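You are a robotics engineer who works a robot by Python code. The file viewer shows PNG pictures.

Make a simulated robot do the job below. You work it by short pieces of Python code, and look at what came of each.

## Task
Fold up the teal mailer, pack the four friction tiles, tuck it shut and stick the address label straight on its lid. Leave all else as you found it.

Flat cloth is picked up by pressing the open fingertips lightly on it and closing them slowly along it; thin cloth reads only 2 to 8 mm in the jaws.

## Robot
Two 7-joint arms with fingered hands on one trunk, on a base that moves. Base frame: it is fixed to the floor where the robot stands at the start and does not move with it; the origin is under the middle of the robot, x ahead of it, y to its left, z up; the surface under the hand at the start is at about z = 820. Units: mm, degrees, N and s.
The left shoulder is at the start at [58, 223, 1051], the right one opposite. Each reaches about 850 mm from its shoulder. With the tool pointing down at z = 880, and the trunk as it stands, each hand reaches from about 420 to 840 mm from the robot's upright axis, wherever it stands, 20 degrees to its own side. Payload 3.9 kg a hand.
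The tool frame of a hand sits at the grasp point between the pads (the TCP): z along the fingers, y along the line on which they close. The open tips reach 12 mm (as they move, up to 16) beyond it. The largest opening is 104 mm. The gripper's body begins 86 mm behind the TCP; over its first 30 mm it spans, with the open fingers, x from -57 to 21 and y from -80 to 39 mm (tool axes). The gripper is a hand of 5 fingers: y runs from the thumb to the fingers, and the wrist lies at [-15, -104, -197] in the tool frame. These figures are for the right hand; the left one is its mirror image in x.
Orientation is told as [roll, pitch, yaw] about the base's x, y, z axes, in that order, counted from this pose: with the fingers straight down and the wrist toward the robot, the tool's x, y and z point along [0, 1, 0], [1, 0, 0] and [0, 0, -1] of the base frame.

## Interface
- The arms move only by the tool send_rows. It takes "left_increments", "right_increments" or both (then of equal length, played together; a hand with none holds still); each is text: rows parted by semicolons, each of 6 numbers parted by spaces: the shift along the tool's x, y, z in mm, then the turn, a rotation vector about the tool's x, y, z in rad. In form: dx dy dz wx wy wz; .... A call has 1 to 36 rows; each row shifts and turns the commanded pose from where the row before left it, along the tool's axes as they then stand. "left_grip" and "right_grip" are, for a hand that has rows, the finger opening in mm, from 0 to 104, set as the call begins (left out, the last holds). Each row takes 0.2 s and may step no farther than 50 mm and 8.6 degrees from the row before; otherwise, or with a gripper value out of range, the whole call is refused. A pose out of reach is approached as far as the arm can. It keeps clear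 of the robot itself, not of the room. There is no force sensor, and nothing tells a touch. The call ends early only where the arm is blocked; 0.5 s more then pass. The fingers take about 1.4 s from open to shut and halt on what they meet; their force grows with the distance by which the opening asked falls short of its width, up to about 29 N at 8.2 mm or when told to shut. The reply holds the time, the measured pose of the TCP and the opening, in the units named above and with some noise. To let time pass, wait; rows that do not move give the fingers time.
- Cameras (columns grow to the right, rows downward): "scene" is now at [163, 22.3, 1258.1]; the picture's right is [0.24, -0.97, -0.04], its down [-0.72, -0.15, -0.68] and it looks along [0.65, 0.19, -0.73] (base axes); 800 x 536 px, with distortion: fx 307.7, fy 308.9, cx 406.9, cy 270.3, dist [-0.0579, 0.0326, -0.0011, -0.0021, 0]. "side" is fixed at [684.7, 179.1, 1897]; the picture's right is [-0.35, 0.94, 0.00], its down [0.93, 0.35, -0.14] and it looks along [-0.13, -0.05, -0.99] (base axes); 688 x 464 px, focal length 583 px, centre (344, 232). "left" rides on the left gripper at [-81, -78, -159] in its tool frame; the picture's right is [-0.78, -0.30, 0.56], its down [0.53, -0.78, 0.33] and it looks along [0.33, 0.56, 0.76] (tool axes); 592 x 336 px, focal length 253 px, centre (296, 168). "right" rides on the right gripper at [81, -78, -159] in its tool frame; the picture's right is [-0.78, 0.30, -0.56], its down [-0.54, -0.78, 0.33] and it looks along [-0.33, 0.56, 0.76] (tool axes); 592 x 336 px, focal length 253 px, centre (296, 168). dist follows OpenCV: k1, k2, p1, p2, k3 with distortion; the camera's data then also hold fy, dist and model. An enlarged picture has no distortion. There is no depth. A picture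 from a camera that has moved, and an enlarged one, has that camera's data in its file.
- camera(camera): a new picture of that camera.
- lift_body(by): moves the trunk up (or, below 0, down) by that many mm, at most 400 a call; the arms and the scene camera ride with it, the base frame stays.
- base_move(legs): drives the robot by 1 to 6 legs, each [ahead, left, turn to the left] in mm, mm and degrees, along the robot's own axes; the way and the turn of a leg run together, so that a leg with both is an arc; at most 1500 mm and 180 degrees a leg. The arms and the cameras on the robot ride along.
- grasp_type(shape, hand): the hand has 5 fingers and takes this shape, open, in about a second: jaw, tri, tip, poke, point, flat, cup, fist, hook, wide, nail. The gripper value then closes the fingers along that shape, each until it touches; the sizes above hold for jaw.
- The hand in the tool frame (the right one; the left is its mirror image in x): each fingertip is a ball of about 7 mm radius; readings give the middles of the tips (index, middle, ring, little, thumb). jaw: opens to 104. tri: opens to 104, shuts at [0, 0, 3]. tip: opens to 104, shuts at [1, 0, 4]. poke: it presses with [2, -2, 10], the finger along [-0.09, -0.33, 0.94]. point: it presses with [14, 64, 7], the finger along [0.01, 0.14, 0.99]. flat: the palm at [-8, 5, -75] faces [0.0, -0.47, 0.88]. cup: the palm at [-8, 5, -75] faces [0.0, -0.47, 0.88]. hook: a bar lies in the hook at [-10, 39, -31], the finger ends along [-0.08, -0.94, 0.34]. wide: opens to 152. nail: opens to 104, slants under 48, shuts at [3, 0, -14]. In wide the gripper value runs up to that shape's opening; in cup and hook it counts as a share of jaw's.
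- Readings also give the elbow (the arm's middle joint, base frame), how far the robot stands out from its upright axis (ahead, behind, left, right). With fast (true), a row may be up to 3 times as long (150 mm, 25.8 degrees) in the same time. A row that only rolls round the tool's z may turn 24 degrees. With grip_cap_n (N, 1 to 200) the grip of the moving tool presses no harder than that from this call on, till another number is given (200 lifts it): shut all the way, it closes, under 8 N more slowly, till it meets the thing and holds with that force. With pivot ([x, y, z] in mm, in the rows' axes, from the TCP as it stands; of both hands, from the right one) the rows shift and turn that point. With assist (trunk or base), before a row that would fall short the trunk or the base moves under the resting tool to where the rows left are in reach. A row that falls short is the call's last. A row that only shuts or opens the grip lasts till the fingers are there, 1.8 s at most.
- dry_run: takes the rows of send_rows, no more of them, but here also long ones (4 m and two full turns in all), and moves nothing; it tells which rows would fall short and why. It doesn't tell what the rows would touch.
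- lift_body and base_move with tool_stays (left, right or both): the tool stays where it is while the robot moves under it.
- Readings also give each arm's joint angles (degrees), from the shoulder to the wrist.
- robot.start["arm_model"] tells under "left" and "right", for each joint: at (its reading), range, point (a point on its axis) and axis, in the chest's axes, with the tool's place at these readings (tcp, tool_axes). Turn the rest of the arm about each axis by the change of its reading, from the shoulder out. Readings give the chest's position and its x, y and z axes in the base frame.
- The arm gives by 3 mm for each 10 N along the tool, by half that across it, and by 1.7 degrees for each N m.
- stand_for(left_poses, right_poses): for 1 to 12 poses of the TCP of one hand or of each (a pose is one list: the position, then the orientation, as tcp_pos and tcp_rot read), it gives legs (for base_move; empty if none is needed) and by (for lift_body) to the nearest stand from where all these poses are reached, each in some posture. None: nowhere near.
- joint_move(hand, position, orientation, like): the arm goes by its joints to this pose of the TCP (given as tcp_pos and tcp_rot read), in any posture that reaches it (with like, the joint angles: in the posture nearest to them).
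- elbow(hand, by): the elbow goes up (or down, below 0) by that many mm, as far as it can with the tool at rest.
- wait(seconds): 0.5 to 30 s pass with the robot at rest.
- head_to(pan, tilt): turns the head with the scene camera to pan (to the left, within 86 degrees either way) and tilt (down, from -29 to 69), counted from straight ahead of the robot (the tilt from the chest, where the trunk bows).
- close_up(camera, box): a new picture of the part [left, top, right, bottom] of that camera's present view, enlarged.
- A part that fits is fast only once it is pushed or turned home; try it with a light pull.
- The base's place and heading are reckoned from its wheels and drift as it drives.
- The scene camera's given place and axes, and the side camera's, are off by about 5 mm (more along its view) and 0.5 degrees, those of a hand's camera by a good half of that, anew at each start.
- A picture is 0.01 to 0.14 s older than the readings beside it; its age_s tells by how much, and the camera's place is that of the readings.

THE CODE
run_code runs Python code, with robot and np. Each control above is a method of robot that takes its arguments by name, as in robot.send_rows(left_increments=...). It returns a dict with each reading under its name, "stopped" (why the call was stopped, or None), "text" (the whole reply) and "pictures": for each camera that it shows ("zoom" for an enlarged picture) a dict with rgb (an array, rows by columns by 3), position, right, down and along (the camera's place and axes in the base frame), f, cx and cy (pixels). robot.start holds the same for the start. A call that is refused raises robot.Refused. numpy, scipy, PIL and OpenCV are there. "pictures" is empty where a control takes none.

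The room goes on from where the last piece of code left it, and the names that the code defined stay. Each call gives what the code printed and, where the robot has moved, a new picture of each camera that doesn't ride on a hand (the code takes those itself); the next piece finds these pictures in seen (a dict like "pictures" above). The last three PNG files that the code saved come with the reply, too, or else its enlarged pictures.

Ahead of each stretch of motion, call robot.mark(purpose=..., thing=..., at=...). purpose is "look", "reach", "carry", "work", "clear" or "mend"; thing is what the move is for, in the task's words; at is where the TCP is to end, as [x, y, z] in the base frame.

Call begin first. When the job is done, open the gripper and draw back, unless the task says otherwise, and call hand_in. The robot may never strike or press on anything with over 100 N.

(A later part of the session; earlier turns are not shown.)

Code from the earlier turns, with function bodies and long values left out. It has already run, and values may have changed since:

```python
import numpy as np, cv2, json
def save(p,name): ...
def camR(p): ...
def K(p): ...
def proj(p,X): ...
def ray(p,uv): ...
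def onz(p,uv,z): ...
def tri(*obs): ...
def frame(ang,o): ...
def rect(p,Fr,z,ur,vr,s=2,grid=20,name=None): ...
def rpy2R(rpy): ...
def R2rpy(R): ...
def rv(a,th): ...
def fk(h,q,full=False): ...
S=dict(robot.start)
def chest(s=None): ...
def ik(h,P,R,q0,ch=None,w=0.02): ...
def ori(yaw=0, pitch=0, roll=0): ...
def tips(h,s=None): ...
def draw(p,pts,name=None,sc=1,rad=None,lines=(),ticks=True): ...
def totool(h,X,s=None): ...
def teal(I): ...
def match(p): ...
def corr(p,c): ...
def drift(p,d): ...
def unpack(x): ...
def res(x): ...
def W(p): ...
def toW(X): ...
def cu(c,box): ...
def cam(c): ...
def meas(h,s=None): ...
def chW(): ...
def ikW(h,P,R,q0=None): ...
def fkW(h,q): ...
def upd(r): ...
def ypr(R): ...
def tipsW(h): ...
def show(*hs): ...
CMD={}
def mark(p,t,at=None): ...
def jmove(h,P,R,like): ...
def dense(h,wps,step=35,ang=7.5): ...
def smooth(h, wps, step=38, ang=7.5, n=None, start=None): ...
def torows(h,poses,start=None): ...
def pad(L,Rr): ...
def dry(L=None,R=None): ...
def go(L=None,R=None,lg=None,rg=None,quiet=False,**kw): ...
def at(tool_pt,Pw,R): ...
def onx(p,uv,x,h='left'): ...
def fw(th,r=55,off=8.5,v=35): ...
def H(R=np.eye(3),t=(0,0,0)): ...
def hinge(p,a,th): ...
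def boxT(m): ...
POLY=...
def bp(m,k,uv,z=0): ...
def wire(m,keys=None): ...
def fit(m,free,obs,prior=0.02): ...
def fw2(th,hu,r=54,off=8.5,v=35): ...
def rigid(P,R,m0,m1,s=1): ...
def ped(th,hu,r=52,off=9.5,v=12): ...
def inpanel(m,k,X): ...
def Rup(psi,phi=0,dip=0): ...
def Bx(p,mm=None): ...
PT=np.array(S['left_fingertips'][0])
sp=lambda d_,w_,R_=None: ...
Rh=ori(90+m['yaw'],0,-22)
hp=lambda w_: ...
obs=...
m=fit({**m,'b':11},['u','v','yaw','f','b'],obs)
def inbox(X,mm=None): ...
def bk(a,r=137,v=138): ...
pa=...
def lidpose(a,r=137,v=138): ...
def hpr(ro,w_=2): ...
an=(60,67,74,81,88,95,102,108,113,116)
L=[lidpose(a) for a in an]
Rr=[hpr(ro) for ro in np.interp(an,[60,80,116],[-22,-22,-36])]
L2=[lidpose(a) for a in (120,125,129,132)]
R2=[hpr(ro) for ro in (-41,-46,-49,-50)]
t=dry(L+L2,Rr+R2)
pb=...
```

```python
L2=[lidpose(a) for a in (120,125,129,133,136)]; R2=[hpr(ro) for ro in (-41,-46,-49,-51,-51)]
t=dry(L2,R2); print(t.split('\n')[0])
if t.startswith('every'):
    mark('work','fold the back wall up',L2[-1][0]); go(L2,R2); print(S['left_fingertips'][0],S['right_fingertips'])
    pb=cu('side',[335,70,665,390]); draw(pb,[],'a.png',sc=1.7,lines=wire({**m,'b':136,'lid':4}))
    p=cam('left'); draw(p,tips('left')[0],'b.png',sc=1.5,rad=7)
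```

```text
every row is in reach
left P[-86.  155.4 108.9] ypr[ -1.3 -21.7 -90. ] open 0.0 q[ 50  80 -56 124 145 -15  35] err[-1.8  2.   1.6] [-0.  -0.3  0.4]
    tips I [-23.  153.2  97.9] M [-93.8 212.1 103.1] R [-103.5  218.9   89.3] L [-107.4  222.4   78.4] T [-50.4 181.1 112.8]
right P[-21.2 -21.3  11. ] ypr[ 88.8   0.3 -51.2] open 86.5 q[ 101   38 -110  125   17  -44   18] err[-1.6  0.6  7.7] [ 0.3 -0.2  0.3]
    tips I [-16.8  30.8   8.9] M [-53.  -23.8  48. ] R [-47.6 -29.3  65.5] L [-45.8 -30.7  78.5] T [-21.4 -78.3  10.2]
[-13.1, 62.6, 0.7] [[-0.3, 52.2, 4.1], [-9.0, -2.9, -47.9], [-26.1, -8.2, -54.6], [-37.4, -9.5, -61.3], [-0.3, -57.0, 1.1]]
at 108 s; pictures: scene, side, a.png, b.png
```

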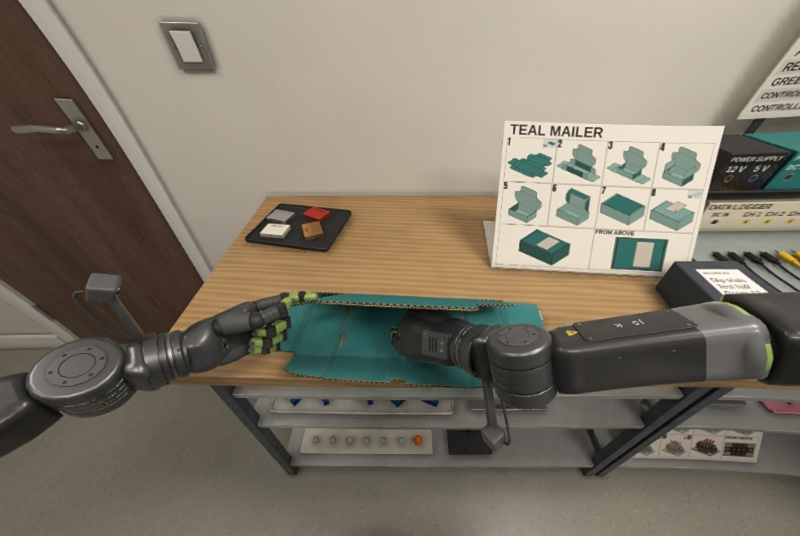

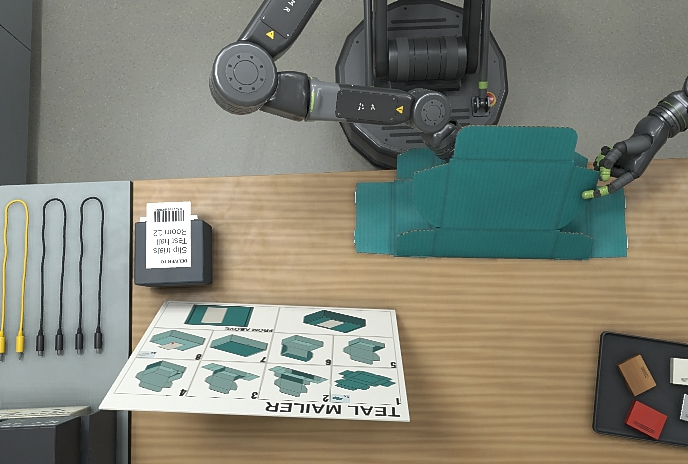

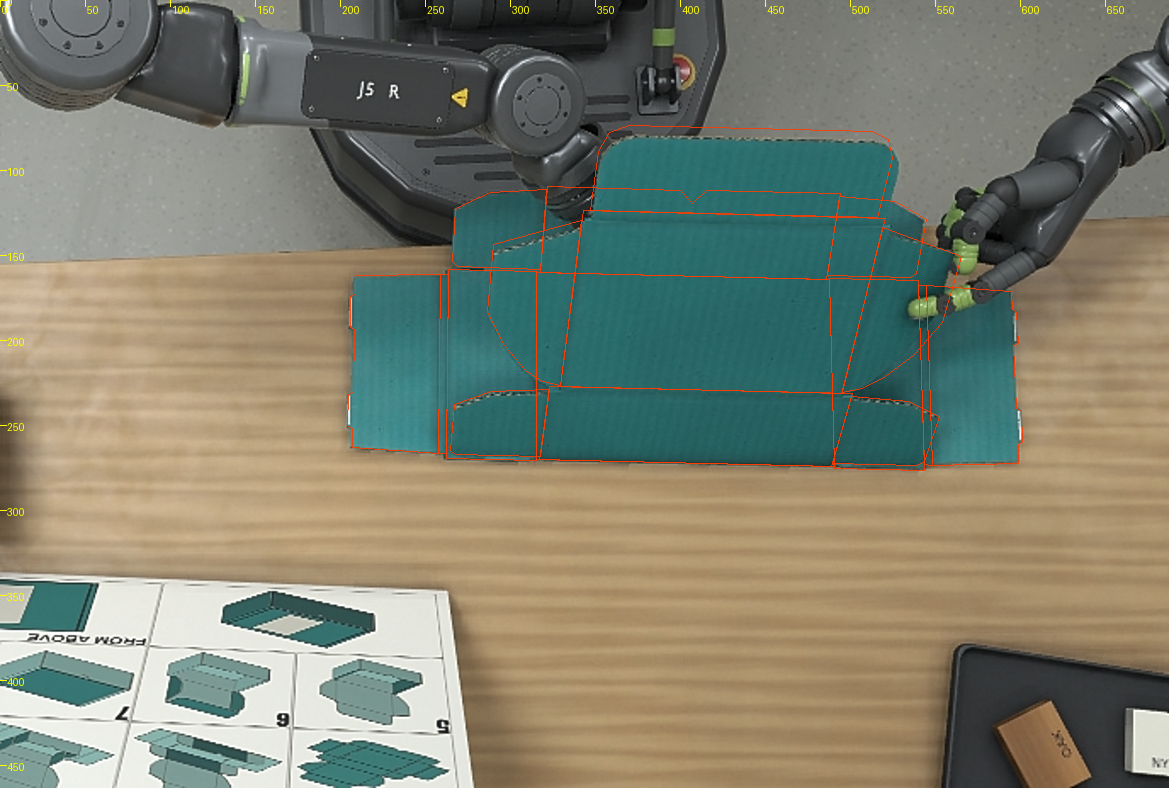

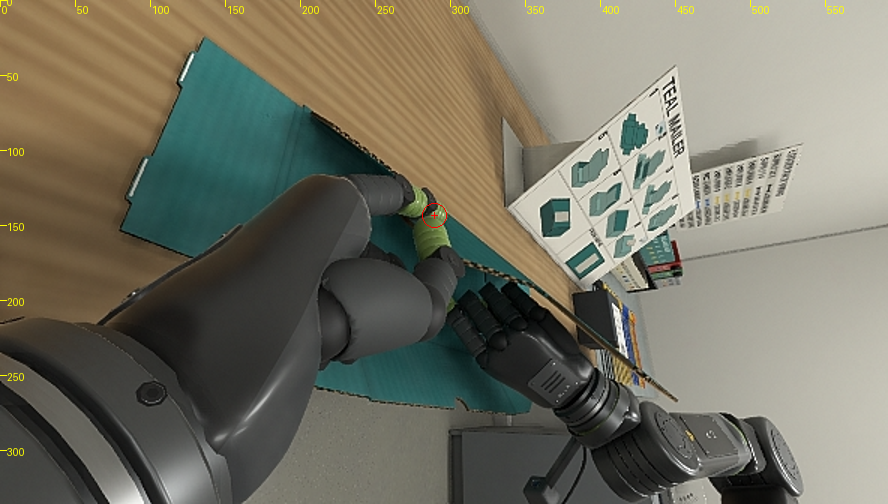

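```python
an=(136,136,136,136,132,125,117,108,99,90,82,75,70)
L2=[lidpose(a,v=np.interp(a,[70,100],[146,138])) for a in an]; R2=[hpr(ro) for ro in np.interp(an,[70,125,136],[-15,-48,-51])]
t=dry(L2,R2); print(t.split('\n')[0])
if t.startswith('every'):
    mark('work','fold the back wall up',L2[-1][0]); go(L2,R2); print(S['left_fingertips'][0],S['right_fingertips'])
    pb=cu('side',[335,70,665,390]); draw(pb,[],'a.png',sc=1.7,lines=wire({**m,'b':75,'lid':0}))
    p=cam('left'); draw(p,tips('left')[0],'b.png',sc=1.5,rad=7)
```

```text
every row is in reach
left P[ 65.2 153.4 158.5] ypr[ -1.7 -36.8 -89.9] open 0.0 q[ 82  58 -71  92 128 -39  69] err[-1.   1.6  1.8] [ 0.1  0.3 -0.1]
    tips I [123.5 151.4 132.1] M [ 56.6 210.2 155.3] R [ 43.8 217.2 144.6] L [ 37.2 220.9 135.1] T [100.8 178.7 154.8]
right P[-14.6 -19.9  12.5] ypr[ 88.4   0.8 -15.5] open 85.8 q[ 117   31 -119  103  105  -28  -29] err[4.  2.1 8.6] [ 0.8 -0.5 -0.1]
    tips I [-12.4  30.9   9.2] M [-18.9 -23.3  61. ] R [ -4.3 -29.2  72. ] L [  4.7 -30.9  81.4] T [-16.7 -76.2  10.5]
[-13.8, 62.6, 0.3] [[0.3, 50.8, 4.1], [-9.0, -2.9, -47.9], [-26.1, -8.2, -54.6], [-37.4, -9.5, -61.3], [0.8, -56.4, 1.0]]
at 115 s; pictures: scene, side, a.png, b.png
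```

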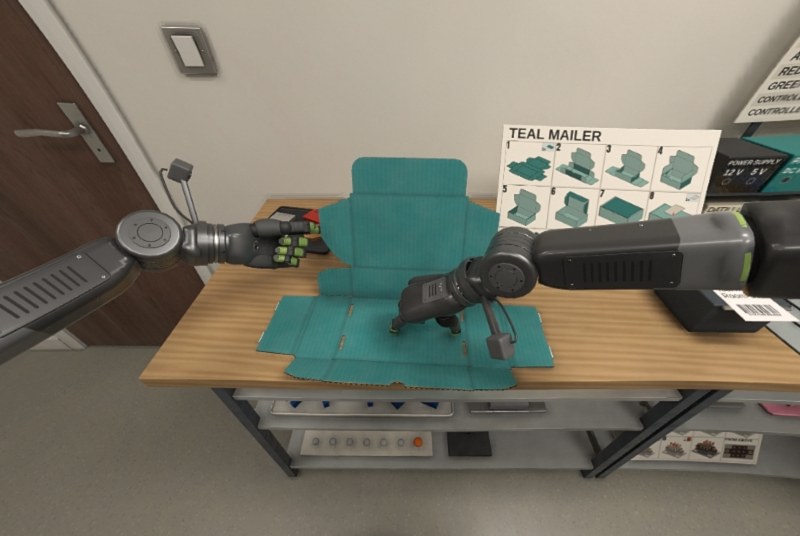

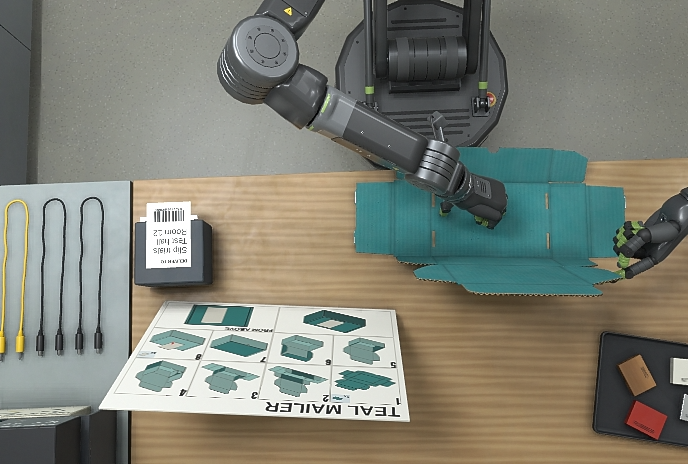

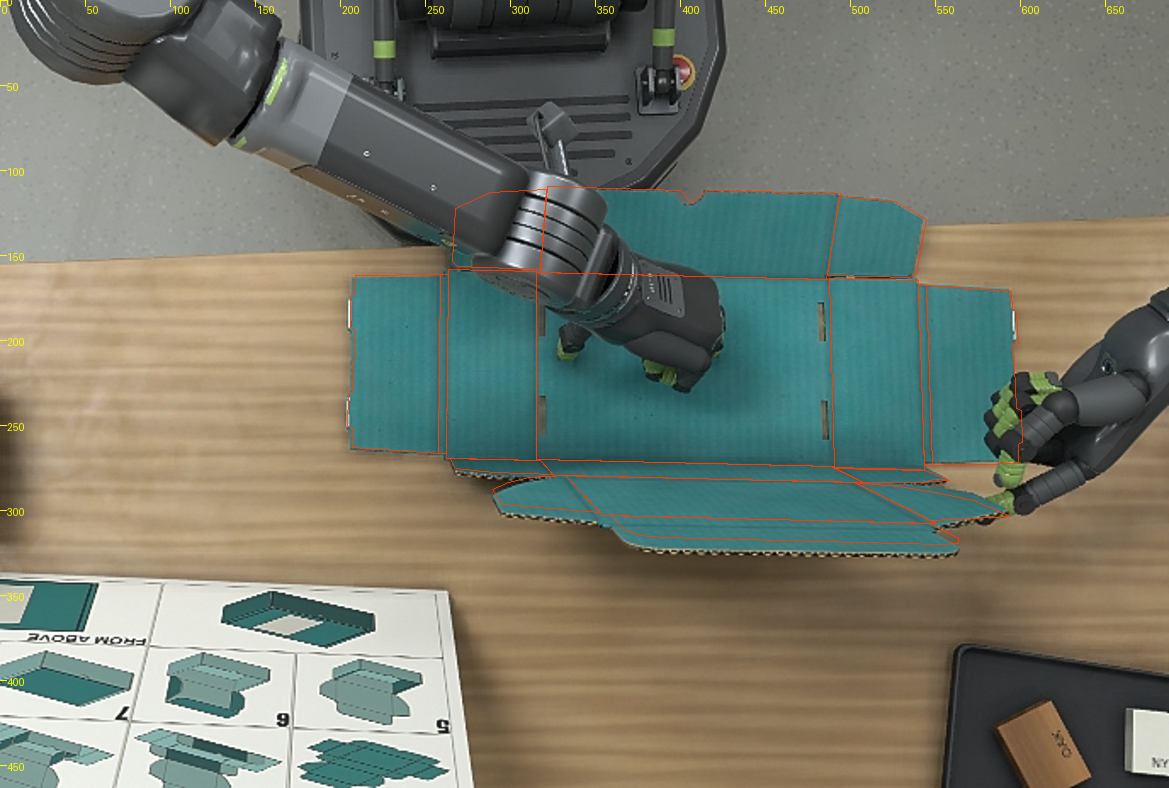

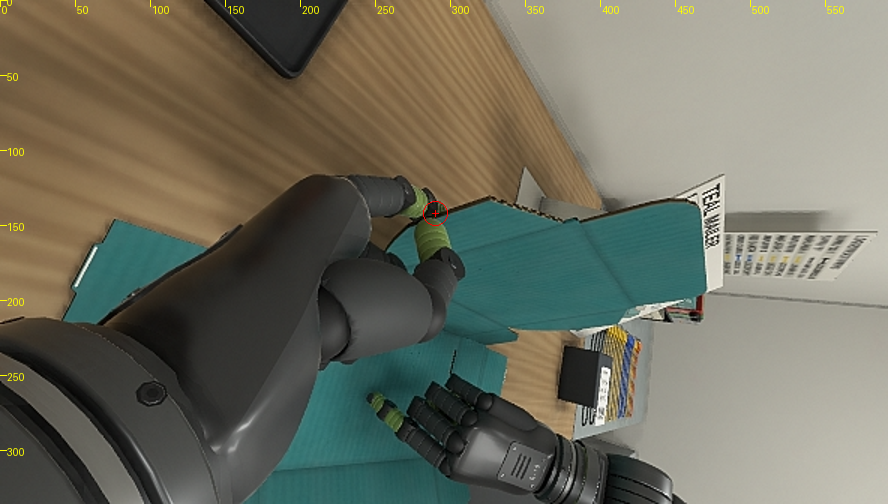

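```python
L2=[lidpose(a,v=148) for a in (66,60,54,48,44)]
mark('clear','lid of the mailer',L2[-1][0]); go(L2)
pb=cu('side',[335,70,665,390]); draw(pb,tips('left')[0],'a.png',sc=1.7,lines=wire({**m,'b':60,'lid':0}),rad=7)
p=cam('left'); draw(p,tips('left')[0],'b.png',sc=1.5,rad=7)
```

```text
left P[132.6 148.2 145.7] ypr[ -2.4 -60.4 -90.4] open 0.0 q[ 93  43 -78  63 132 -62  81] err[-1.5 -1.8  0.5] [-0.2 -0.1 -0.4]
    tips I [175.5 146.2  98.1] M [123.9 205.1 146.6] R [107.9 212.2 142. ] L [ 98.1 215.9 136. ] T [163.9 173.3 128.3]
at 117 s; pictures: scene, side, a.png, b.png
```

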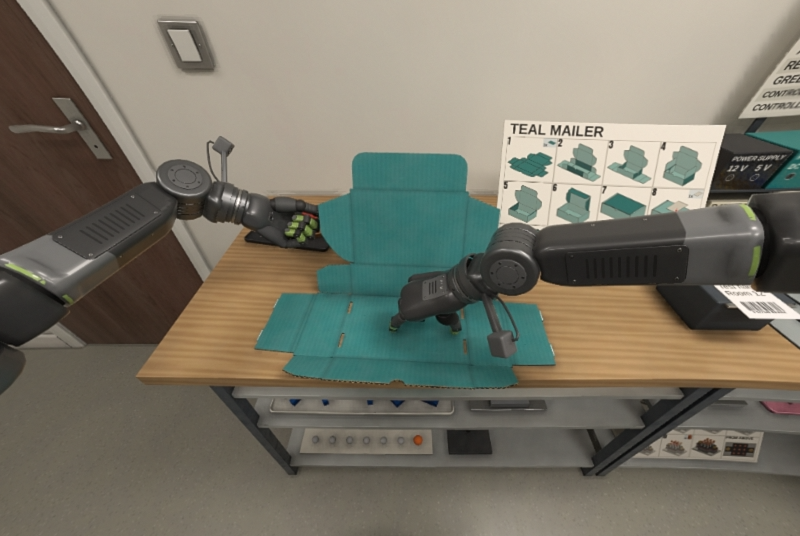

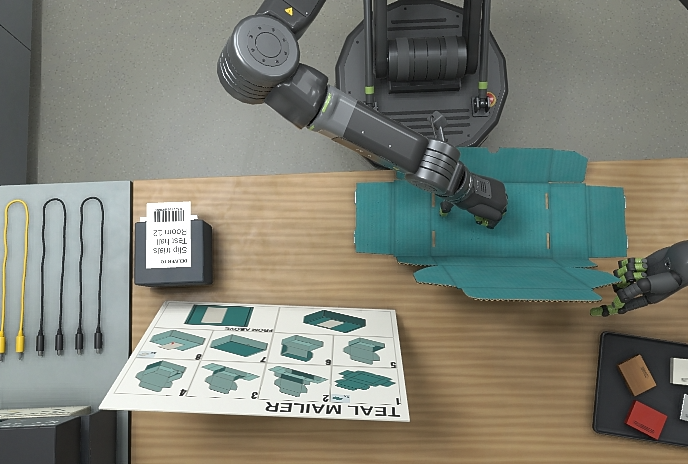

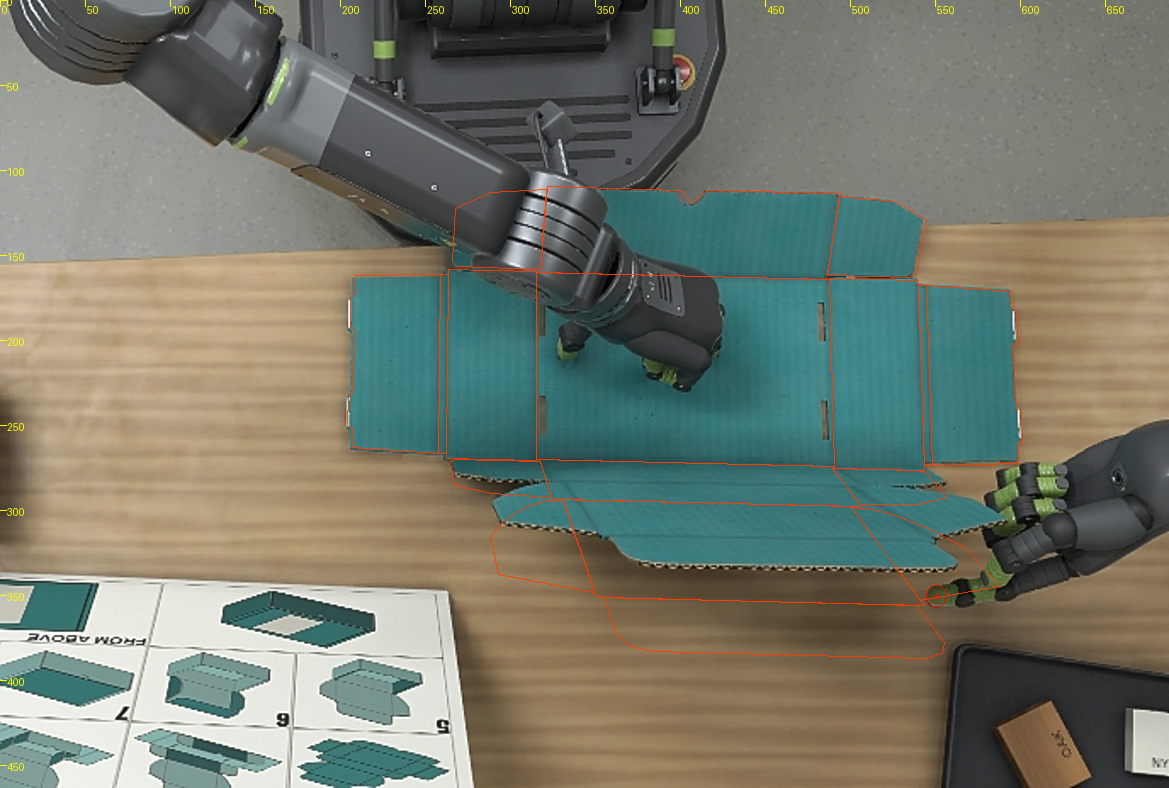

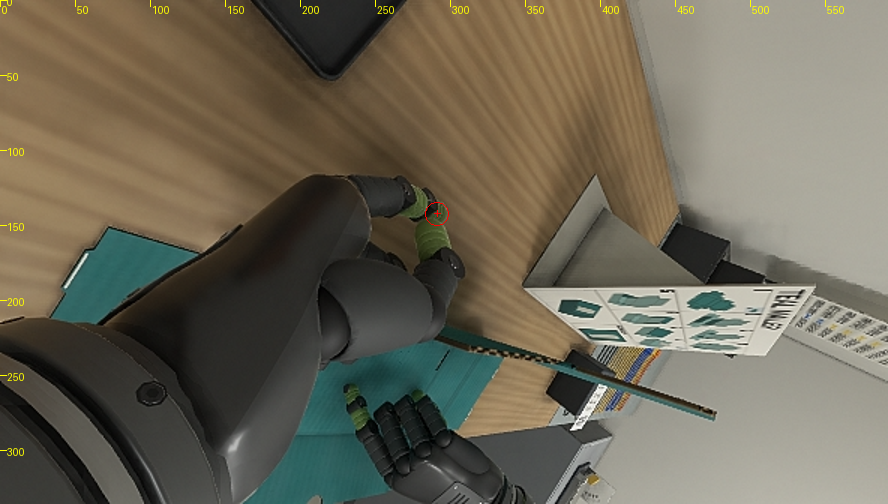

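```python
obs=[(pb,'base',(72,112,1),(491,276)),(pb,'base',(72,-112,1),(316,271)),(pb,'l3',(66.5,251.5,1),(597,273)),(pb,'l3',(-66.5,251.5,1),(595,172)),(pb,'r3',(66.5,-251.5,1),(206,264)),(pb,'r3',(-66.5,-251.5,1),(208,163)),(pb,'lid',(279,102,0),(550,317)),(pb,'wr',(252,-160,0),(295,307)),(pb,'ebl',(121,178,0),(556,284)),(pb,'ebr',(121,-178,0),(268,279)),(pb,'efl',(-121,178,1),(545,131))]
m=fit({**m,'b':71},['u','v','yaw','f','b','lid'],obs)
BI=np.array([0,7.,3.])
def fb(th,v=42):
    t=np.radians(th); a=np.array([-72-67*np.cos(t)-10,v,1+67*np.sin(t)-13]); b_=np.array([-72-55*np.cos(t)-8*np.sin(t),v,1+55*np.sin(t)-8*np.cos(t)])
    s=np.clip((th-65)/25,0,1); return Bx(a*(1-s)+b_*s)
RF=ori(2,20)
L=smooth('left',[at(PT,[150,225,115],Rup(-85,45,5)),([-20,215,135],ori(-5,5,-50)),([-95,130,110],ori(0,12,-8))])
Rh=ori(90+m['yaw'],0,0); hp=lambda w_: at([0,0,2],Bx([18,-62,w_]),Rh)
Rr=smooth('right',[(CMD['right'][0]+[0,0,18],None),hp(24)],n=5)+[hp(15),hp(8),hp(3)]
t=dry(L,Rr); print(len(L),t.split('\n')[0])
if t.startswith('every'):
    mark('reach','front wall of the mailer',L[-1][0]); go(L,Rr)
    upd(robot.grasp_type(shape='tip',hand='left'))
    L=smooth('left',[at(BI,fb(29)+[-16,15,35],RF),at(BI,fb(29)+[-8,0,0],RF)],step=25)
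    L2=[at(BI,fb(th),ori(2,np.interp(th,[29,166],[20,12]))) for th in (31,38,46,55,64,73,82,91,100,109,118,127,136,145,153,160,164,166)]
    print(dry(L+L2).split('\n')[0])
```

```text
{'u': -0.7, 'v': 12.0, 'yaw': -3.5, 'f': 33.4, 'b': 72.5, 'lid': -0.3} res [1.4 0.9 2.7 1.  1.2 0.6 1.  1.4 2.5 1.2 0.6]
18 every row is in reach
left P[-95.3 130.3 110.3] ypr[ 0.1 11.7 -8.3] open 0.0 q[101  54 -79 143  52 -87  89] err[-0.3  0.3  0.3] [-0.3  0.3  0. ]
    tips I [-34.4 116.7 124.7] M [-112.6  147.2  162.5] R [-117.4  164.3  165.8] L [-117.5  176.3  167.5] T [-71.6 116.5 144.4]
right P[ 14.1 -48.9  11.2] ypr[86.5  0.3 -0.2] open 86.3 q[ 109   31 -109   84  127  -48  -48] err[0.6 2.1 6.2] [ 0.3 -0.2 -0. ]
    tips I [17.4  5.7  8.5] M [ 22.7 -52.6  59.1] R [ 39.4 -58.9  65.8] L [ 50.6 -60.9  72.6] T [  11.3 -107.1   10.2]
left hand would fall short: row 1, 2, 3, 4, 5 (row 1: joint 4 at its end (1 is at the shoulder); short by 10.0 mm and 1.0 degrees; another posture of the arm reaches the last pose; with assist the robot looks for a place from which the rows are in reach)
at 125 s; pictures: scene, side
```

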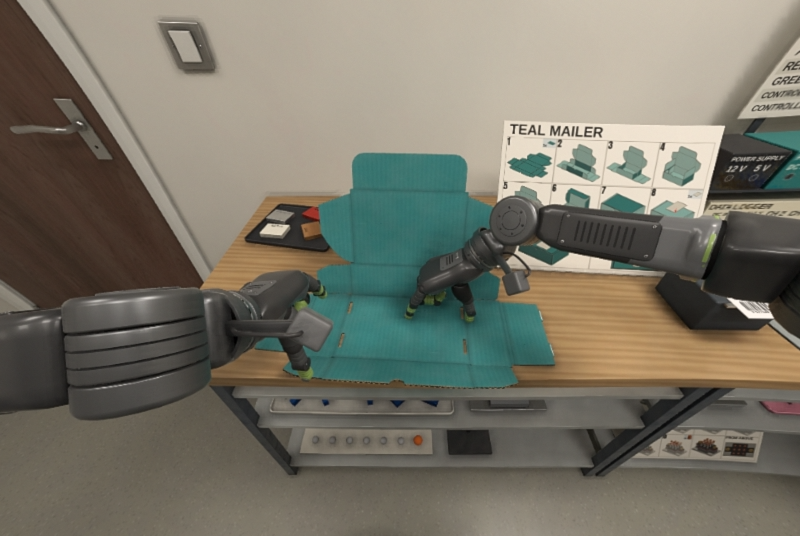

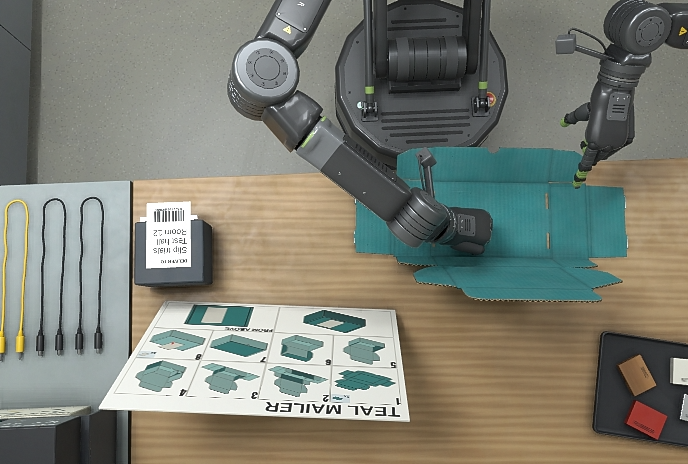

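```python
TO=np.array([0,-48,2.8])
def fb(th,v=42):
    t=np.radians(th); a=np.array([-72-67*np.cos(t)-6,v,1+67*np.sin(t)-13]); b_=np.array([-72-54*np.cos(t)-9*np.sin(t),v,1+54*np.sin(t)-9*np.cos(t)])
    s=np.clip((th-55)/25,0,1); return Bx(a*(1-s)+b_*s)
RF=ori(4,22)
L=smooth('left',[at(TO,fb(30)+[-14,15,38],ori(4,17)),at(TO,fb(30)+[-9,0,0],RF)],step=25)
L2=[at(TO,fb(th),ori(4,np.interp(th,[29,166],[22,13]))) for th in (31,38,46,55,64,73,82,91,100,109,118,127,136,145,153,160,164,166,166,166)]
t=dry(L+L2); print(len(L),t.split('\n')[0])
if t.startswith('every'):
    mark('work','fold the front wall up',L2[-1][0]); go(L+L2,lg=80); show('right'); print(S['left_fingertips'])
    pb=cu('side',[335,110,665,350]); draw(pb,[],'a.png',sc=1.7,lines=wire({**m,'f':165},['base','f','efl','efr','l3','r3']))
    p=cam('left'); draw(p,tips('left')[4],'b.png',sc=1.5,rad=7,lines=wire({**m,'f':165},['f','efr']))
```

```text
5 every row is in reach
left P[19.2 57.6 49.6] ypr[ 3.6 11.1 -0.2] open 81.2 q[101  29 -93 113  42 -86  90] err[-6.9 -0.8 13.3] [-0.3  1.9 -0.4]
    tips I [65.8 60.8 55.1] M [ 5.6 66.1 95. ] R [  0.5  81.9 102.3] L [ -1.8  93.6 108.7] T [-30.4  56.   37.8]
right P[ 14.6 -50.6  10.9] ypr[86.3  0.6 -0.5] open 84.3 q[ 109   31 -108   84  127  -48  -48] err[1.1 0.4 5.9] [ 0.6 -0.5 -0.2]
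    tips I [17.6  0.2  7.6] M [ 23.  -54.6  58.8] R [ 39.6 -61.   65.6] L [ 50.8 -63.1  72.4] T [   9.2 -106.3    9.3]
[[0.2, 46.8, 3.6], [9.1, -4.1, -47.1], [25.2, -6.7, -55.1], [37.0, -7.0, -61.7], [1.5, -51.0, 2.0]]
at 134 s; pictures: scene, side, a.png, b.png
```

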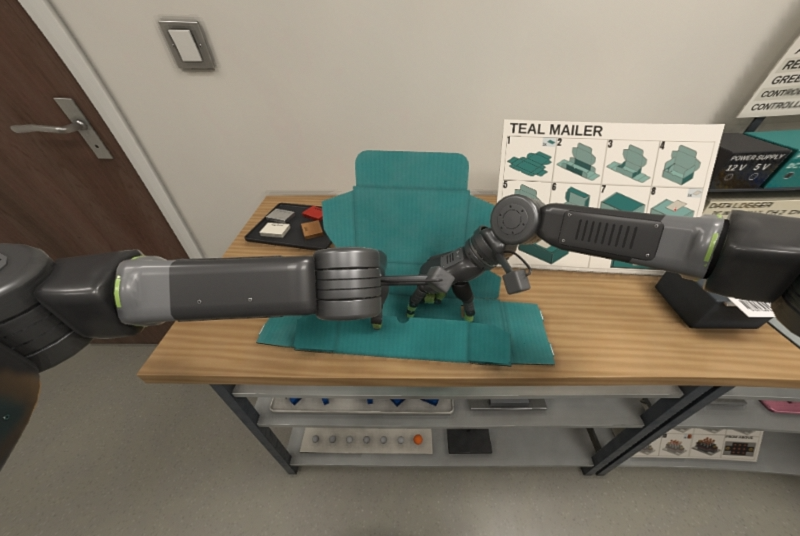

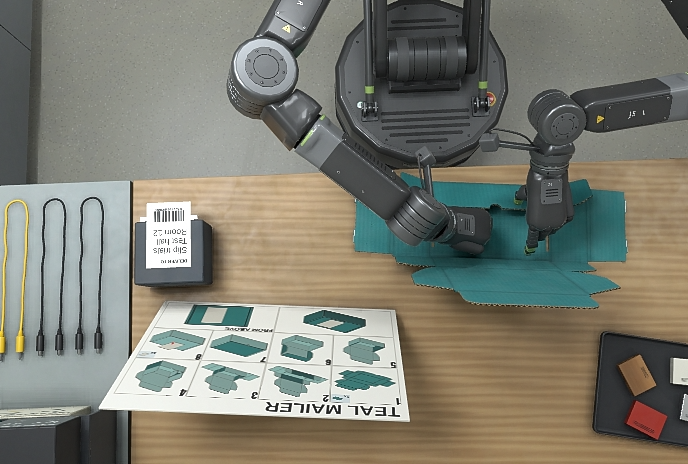

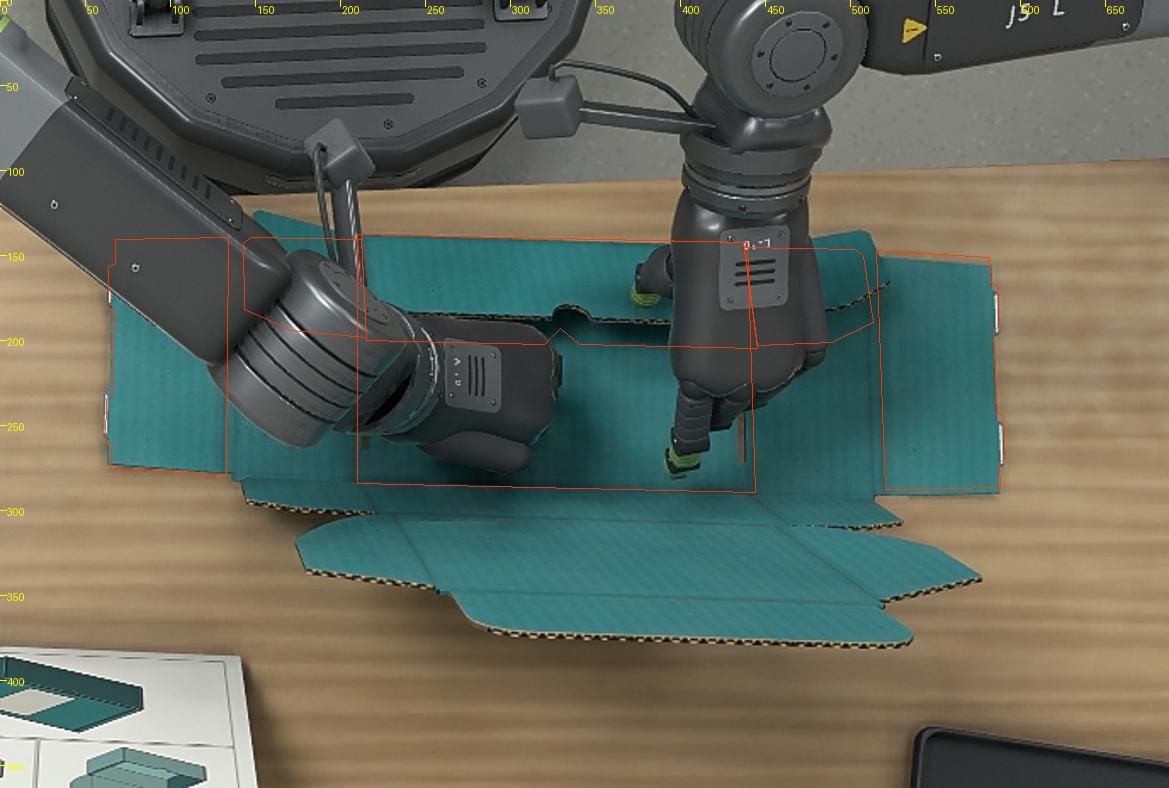

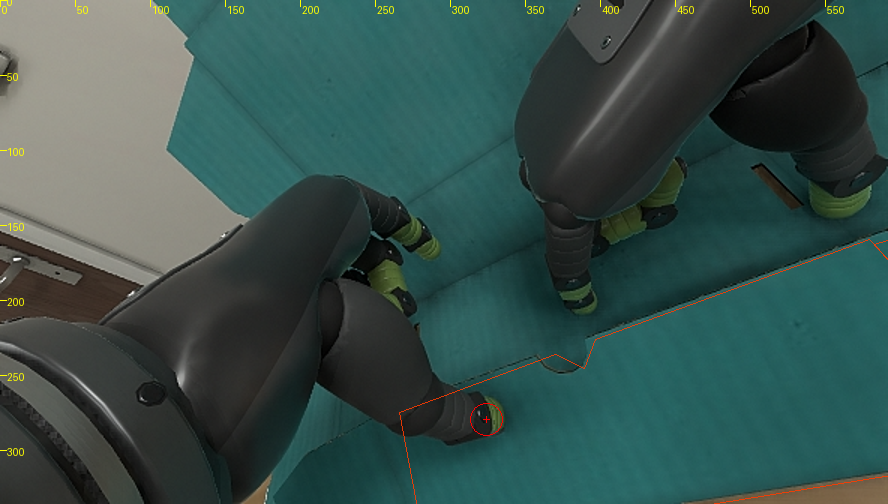

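```python
L2=[at(TO,fb(th),ori(4,np.interp(th,[29,166],[22,13]))) for th in (158,148,138,126,114,102,90,80,72,66)]
mark('clear','front wall of the mailer',L2[-1][0]); go(L2)
pb=cu('side',[335,110,665,350]); draw(pb,[],'a.png',sc=1.7,lines=wire({**m,'f':80},['base','f','efl','efr','l3','r3']))
p=cam('left'); draw(p,tips('left')[4],'b.png',sc=1.5,rad=7,lines=wire({**m,'f':80},['f','efr']))
```

```text
left P[-58.8  63.1  68.2] ypr[ 4.  19.3 -0. ] open 80.1 q[ 101   30  -94  133   34 -102  102] err[-1.2 -0.2  1.4] [-0.   0.3 -0. ]
    tips I [-13.6  66.5  80.3] M [-78.9  70.9 111.3] R [-85.1  86.6 118. ] L [-88.9  96.5 123.7] T [-102.6   60.1   49.8]
at 138 s; pictures: scene, side, a.png, b.png
```

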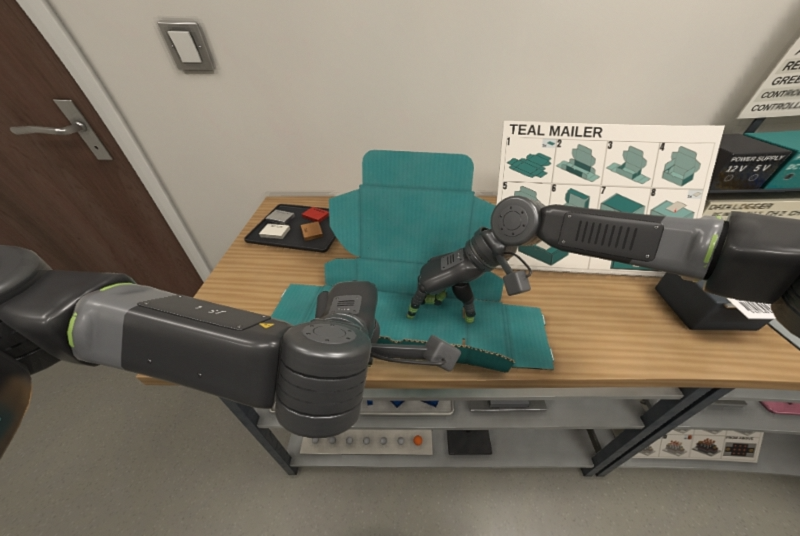

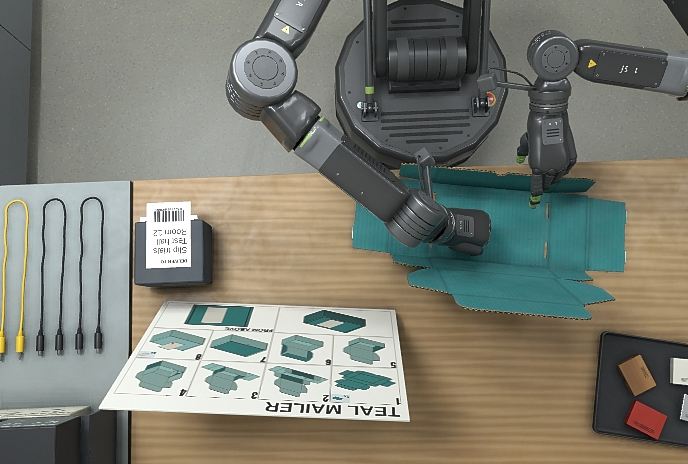

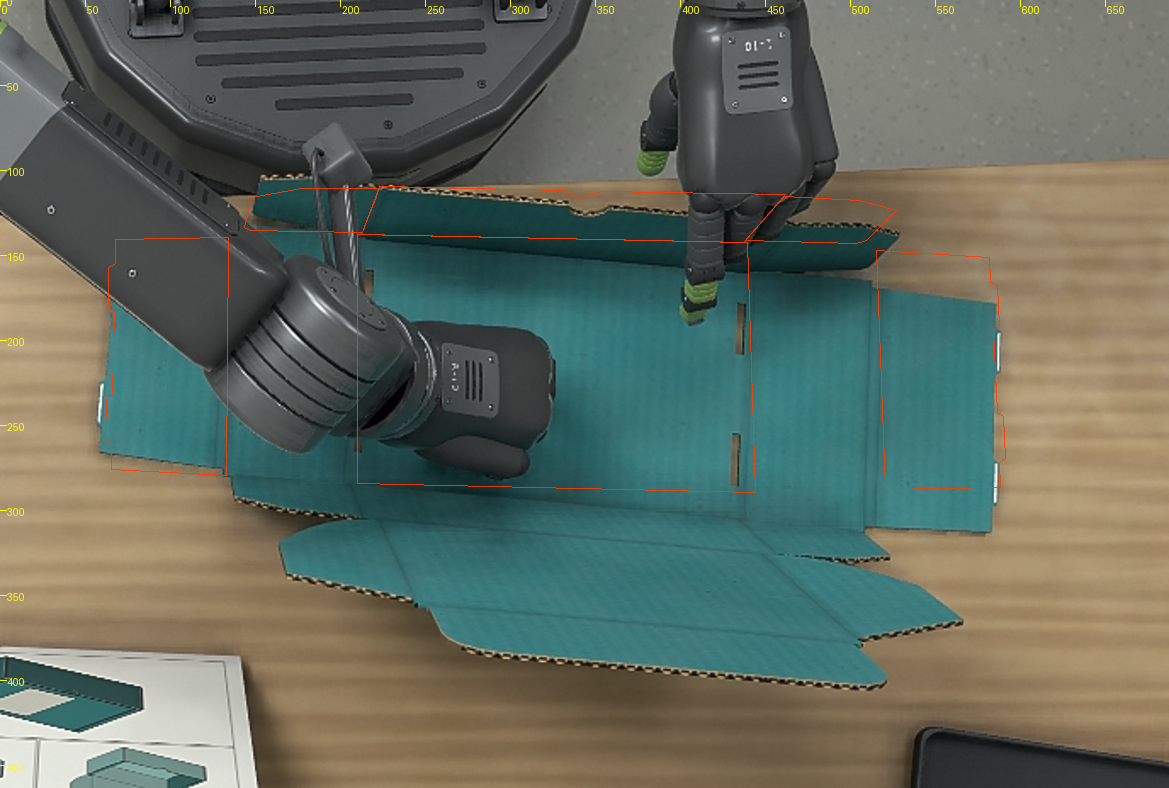

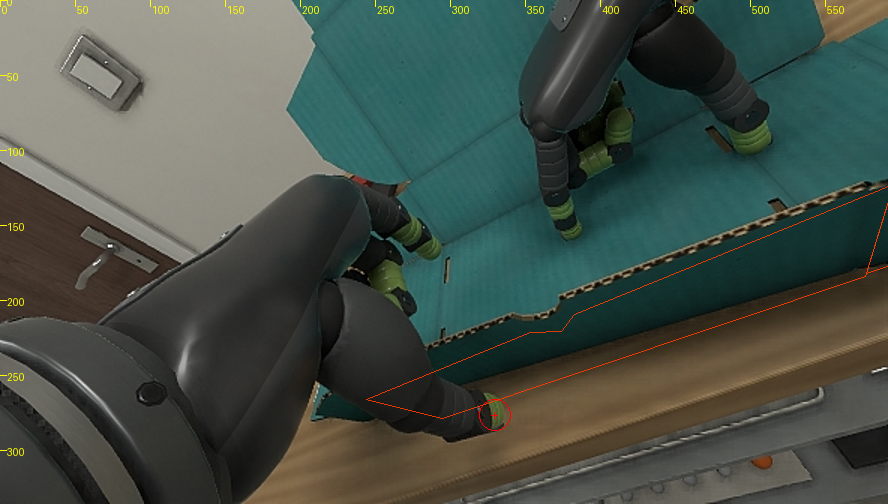

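```python
pc=p
obs=[(pb,'base',(72,112,1),(438,306)),(pb,'l3',(66.5,251.5,1),(583,313)),(pb,'l3',(-66.5,251.5,1),(587,178)),(pb,'r3',(66.5,-251.5,1),(59,266)),(pb,'lid',(279,102,0),(506,380)),(pb,'wr',(252,-160,0),(169,339)),(pb,'ebl',(121,178,0),(523,328)),(pb,'ebr',(121,-178,0),(138,292)),(pb,'efl',(-121,178,0),(528,137)),(pb,'efr',(-121,-178,0),(153,106)),(pb,'f',(-139,-10,0),(336,121)),(pb,'f',(-139,10,0),(358,123)),(pc,'f',(-139,-10,0),(375,198)),(pc,'f',(-139,10,0),(341,210))]
m=fit({**m,'b':68,'f':80,'yaw':-7},['u','v','yaw','f','b','lid','efl','efr'],obs)
draw(pb,[],'a.png',sc=1.7,lines=wire(m))
p=cam('right'); draw(p,tips('right')[[0,4]],'b.png',sc=1.5,rad=7,lines=wire(m,['f','efr','b','ebr']))
```

```text
{'u': 7.5, 'v': 9.4, 'yaw': -7.5, 'f': 81.2, 'b': 69.0, 'lid': 0.0, 'efl': -8.8, 'efr': -6.2} res [1.2 0.6 1.1 0.4 0.1 0.5 1.9 0.5 2.5 0.1 0.7 0.7 1.6 3.5]
at 140 s; pictures: a.png, b.png
```

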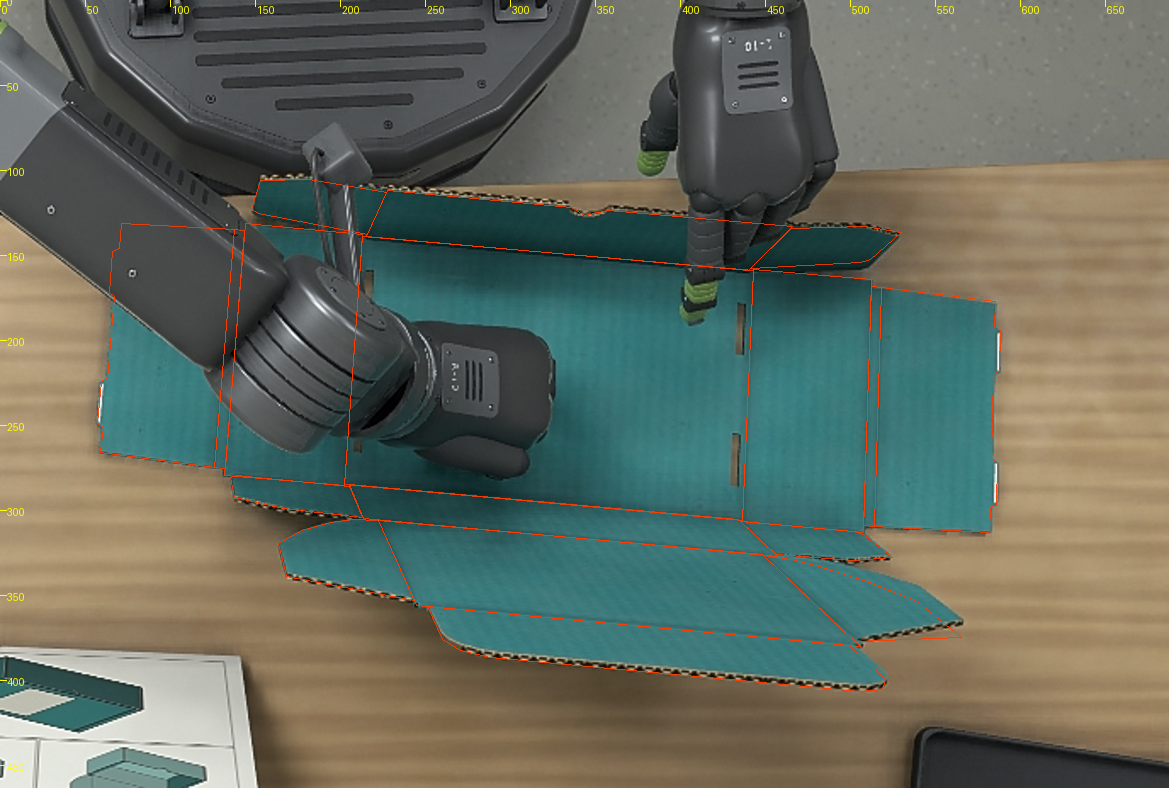

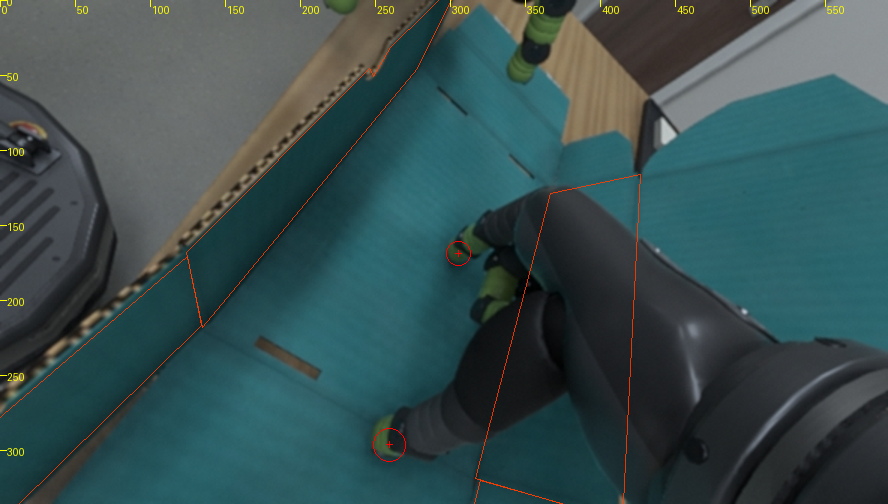

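```python
def handmodel(h,shape,op):
    s=1 if h=='left' else -1; segs=[]; f=op/104
    def ch(name,pts,rs):
        for (a,b_),(r0,r1) in zip(zip(pts,pts[1:]),zip(rs,rs[1:])):
            a=np.array(a,float);b_=np.array(b_,float); n=max(2,int(np.linalg.norm(b_-a)/5)+1)
            for t in np.linspace(0,1,n): segs.append((name,(a+(b_-a)*t)*[s,1,1],r0+(r1-r0)*t))
    mix=lambda a,b_:np.array(a)*(1-f)+np.array(b_)*f
    I=[(-14,22,-80),mix((-9,31,-31),(-10,43.5,-35.5)),mix((-3,17,-9),(-5,54,-12)),mix((0,7,3.5),(-1,58,2.5))]
    T=[(-18,-32,-97),mix((-6,-27,-50),(-6,-41,-50)),mix((-2,-17,-16),(-2.6,-51,-16.5)),mix((0,-8,3),(0,-59.5,2))]
    Mi=[(8,26,-82),(9,27,-33),(9,0,-30),(9,-4,-47)]; Ri=[(28,21,-82),(27,22,-38),(25,-4,-38),(25,-7,-55)]; Li=[(46,12,-82),(44,15,-45),(38,-5,-46),(37,-7,-61)]
    if shape in('jaw','tri'):
        I=[I[0],I[1]+[-2,0,0],I[2]+[-4,0,0],I[3]+[-6,0,0]]
        Mi=[(8,26,-82),mix((9,41,-31),(9,61,-42)),mix((10,22,-9),(10,66,-13)),mix((11,7,4),(11,59,4))]
        if shape=='jaw':
            Ri=[(28,21,-82),mix((28,30,-34),(28,50,-42)),mix((28,18,-13),(28,60,-16)),mix((27,8,0),(28,60,0))]
            Li=[(46,12,-82),mix((45,18,-45),(45,38,-52)),mix((43,14,-27),(44,50,-35)),mix((42,10,-12),(43,57,-19))]
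    if shape=='point':
        I=[(-14,30,-80),(-14,52,-40),(-14,60,-16),(-14,63.5,-0.5)]; T=[(-18,-32,-97),(-20,-18,-52),(-20,12,-27),(-18,32.5,-27)]
    ch('I',I,[11,9,8,7]); ch('T',T,[15,11,9.5,8.3]); ch('M',Mi,[11,9,8,7]); ch('R',Ri,[10,9,8,7]); ch('L',Li,[10,8.5,8,7])
    for a in [(-12,16,-86),(8,19,-88),(28,14,-88),(44,6,-88)]: ch('palm',[a,(a[0]*0.6+6,-48,-128)],[13,22])
    ch('wrist',[(15,-58,-138),(15,-104,-197)],[36,50]); ch('cam',[(0,-78,-168),(-81,-78,-165)],[9,9]); ch('cam',[(-84,-84,-168),(-84,-84,-170)],[24,24])
    return [x[0] for x in segs],np.array([x[1] for x in segs]),np.array([x[2] for x in segs])
def polydist(Q,poly):
    Pp=np.array(poly,float); A=Pp; Bq=np.roll(Pp,-1,0); xy=Q[:,:2]
    d=Bq-A; t=np.clip(((xy[:,None]-A)*d).sum(2)/(d*d).sum(1),0,1); e=np.linalg.norm(xy[:,None]-(A+t[...,None]*d),axis=2).min(1)
    ins=(((A[:,1]>xy[:,None,1])!=(Bq[:,1]>xy[:,None,1]))&(xy[:,None,0]<d[:,0]*(xy[:,None,1]-A[:,1])/(d[:,1]+1e-9)+A[:,0])).sum(1)%2==1
    return np.sqrt(np.where(ins,0,e)**2+Q[:,2]**2)
def clear(h,shape,op,pose,mm,thr=6,skip=()):
    nm,C,r=handmodel(h,shape,op); X=C@pose[1].T+pose[0]; out=[]
    for k,T in boxT(mm).items():
        if k in skip: continue
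        Q=(X-T[:3,3])@T[:3,:3]; dd=polydist(Q,POLY[k])-r-1; i=dd.argmin()
        if dd[i]<thr: out.append(f"{k}:{nm[i]}{dd[i]:.0f}"+(f"(z{C[i][2]:.0f})" if C[i][2]<-3 else ''))
    dd=X[:,2]-r; dd[X[:,0]<-106-r]=99; i=dd.argmin()
    if dd[i]<thr: out.append(f"table:{nm[i]}{dd[i]:.0f}")
    return ' '.join(out)
def hh(a,pa_,b_,pb_):
    n1,C1,r1=handmodel('left',*a); n2,C2,r2=handmodel('right',*b_); X1=C1@pa_[1].T+pa_[0]; X2=C2@pb_[1].T+pb_[0]
    D=np.linalg.norm(X1[:,None]-X2,axis=2)-r1[:,None]-r2; i,j=np.unravel_index(D.argmin(),D.shape); return f"{n1[i]}-{n2[j]}:{D[i,j]:.0f}"
def touch(h,shape,op,R,mm,k,uv,side=-1):
    # TCP pose with the hand's tips at panel point uv, just touching the panel's outer (side=-1) face
    nm,C,r=handmodel(h,shape,op); T=boxT(mm)[k]; n=T[:3,2]*side; P=(T@np.array([uv[0],uv[1],0,1.]))[:3]-R@[0,0,3]
    for off in np.arange(60,0,-0.5):
        X=C@R.T+P+n*off; Q=(X-T[:3,3])@T[:3,:3]
        if (polydist(Q,POLY[k])-r-1).min()<0: break
    return (P+n*off,R)
for e in (-8,15,40,65,90,115,130,145):
    mm={**m,'efl':e}; R=ori(m['yaw']+np.interp(e,[0,145],[-75,-70]),5); ps=touch('left','tip',0,R,mm,'efl',(-72-44,110+50)); print('F',e,inbox(ps[0]),clear('left','tip',0,ps,mm),hh(('tip',0),ps,('tip',90),CMD['right']))
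for e in (0,20,40,65,90,115,130,145):
    mm={**m,'ebl':e,'efl':80,'wl':8}; R=ori(m['yaw']+np.interp(e,[0,60,145],[-80,-80,-85]),np.interp(e,[0,60,145],[30,22,10]),np.interp(e,[0,145],[-10,-25])); ps=touch('left','tip',0,R,mm,'ebl',(72+40,110+52)); print('B',e,inbox(ps[0]),clear('left','tip',0,ps,mm),hh(('tip',0),ps,('tip',90),CMD['right']))
```

```text
F -8 [-95.  158.4  45. ] efl:I-0(z-13) M-I:162
F 15 [-82.7 163.1  46.9] efl:I-0(z-18) I-I:160
F 40 [-66.  164.6  49.5] efl:I-0(z-18) I-I:155
F 65 [-46.1 157.7  52.5] efl:I-0(z-18) I-I:142
F 90 [-29.4 136.2  55.1] efl:I-0(z-13) I-I:119
F 115 [-25.5 107.7  55.7] efl:I-0(z-9) I-I:93
F 130 [-30.5  90.7  55. ] efl:I-0(z-9) I-I:78
F 145 [-40.4  76.5  53.4] efl:I-0(z-5) I-I:69
B 0 [103.4 163.5  34.5] ebl:I-0(z-18) I-I:178
B 20 [ 86.8 166.8  40.9] ebl:I-0(z-13) I-I:174
B 40 [ 70.3 164.3  47.3] ebl:I-0(z-13) I-I:166
B 65 [ 51.3 152.2  54.7] ebl:I-0(z-13) wl:R2(z-76) I-I:150
B 90 [ 38.6 132.   59.7] ebl:I-0(z-9) wl:palm-9(z-88) I-M:128
B 115 [ 35.9 106.1  60.8] lid:L2(z-45) ebl:I-0(z-9) wl:palm-9(z-110) I-M:100
B 130 [40.1 90.3 59.2] lid:L-9(z-82) ebl:I-0(z-9) wl:palm-16(z-122) I-M:84
B 145 [48.6 76.3 56. ] lid:palm-11(z-97) ebl:I-0(z-9) wl:wrist-26(z-142) I-R:71
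at 140 s; pictures: none, as the robot has not moved
```

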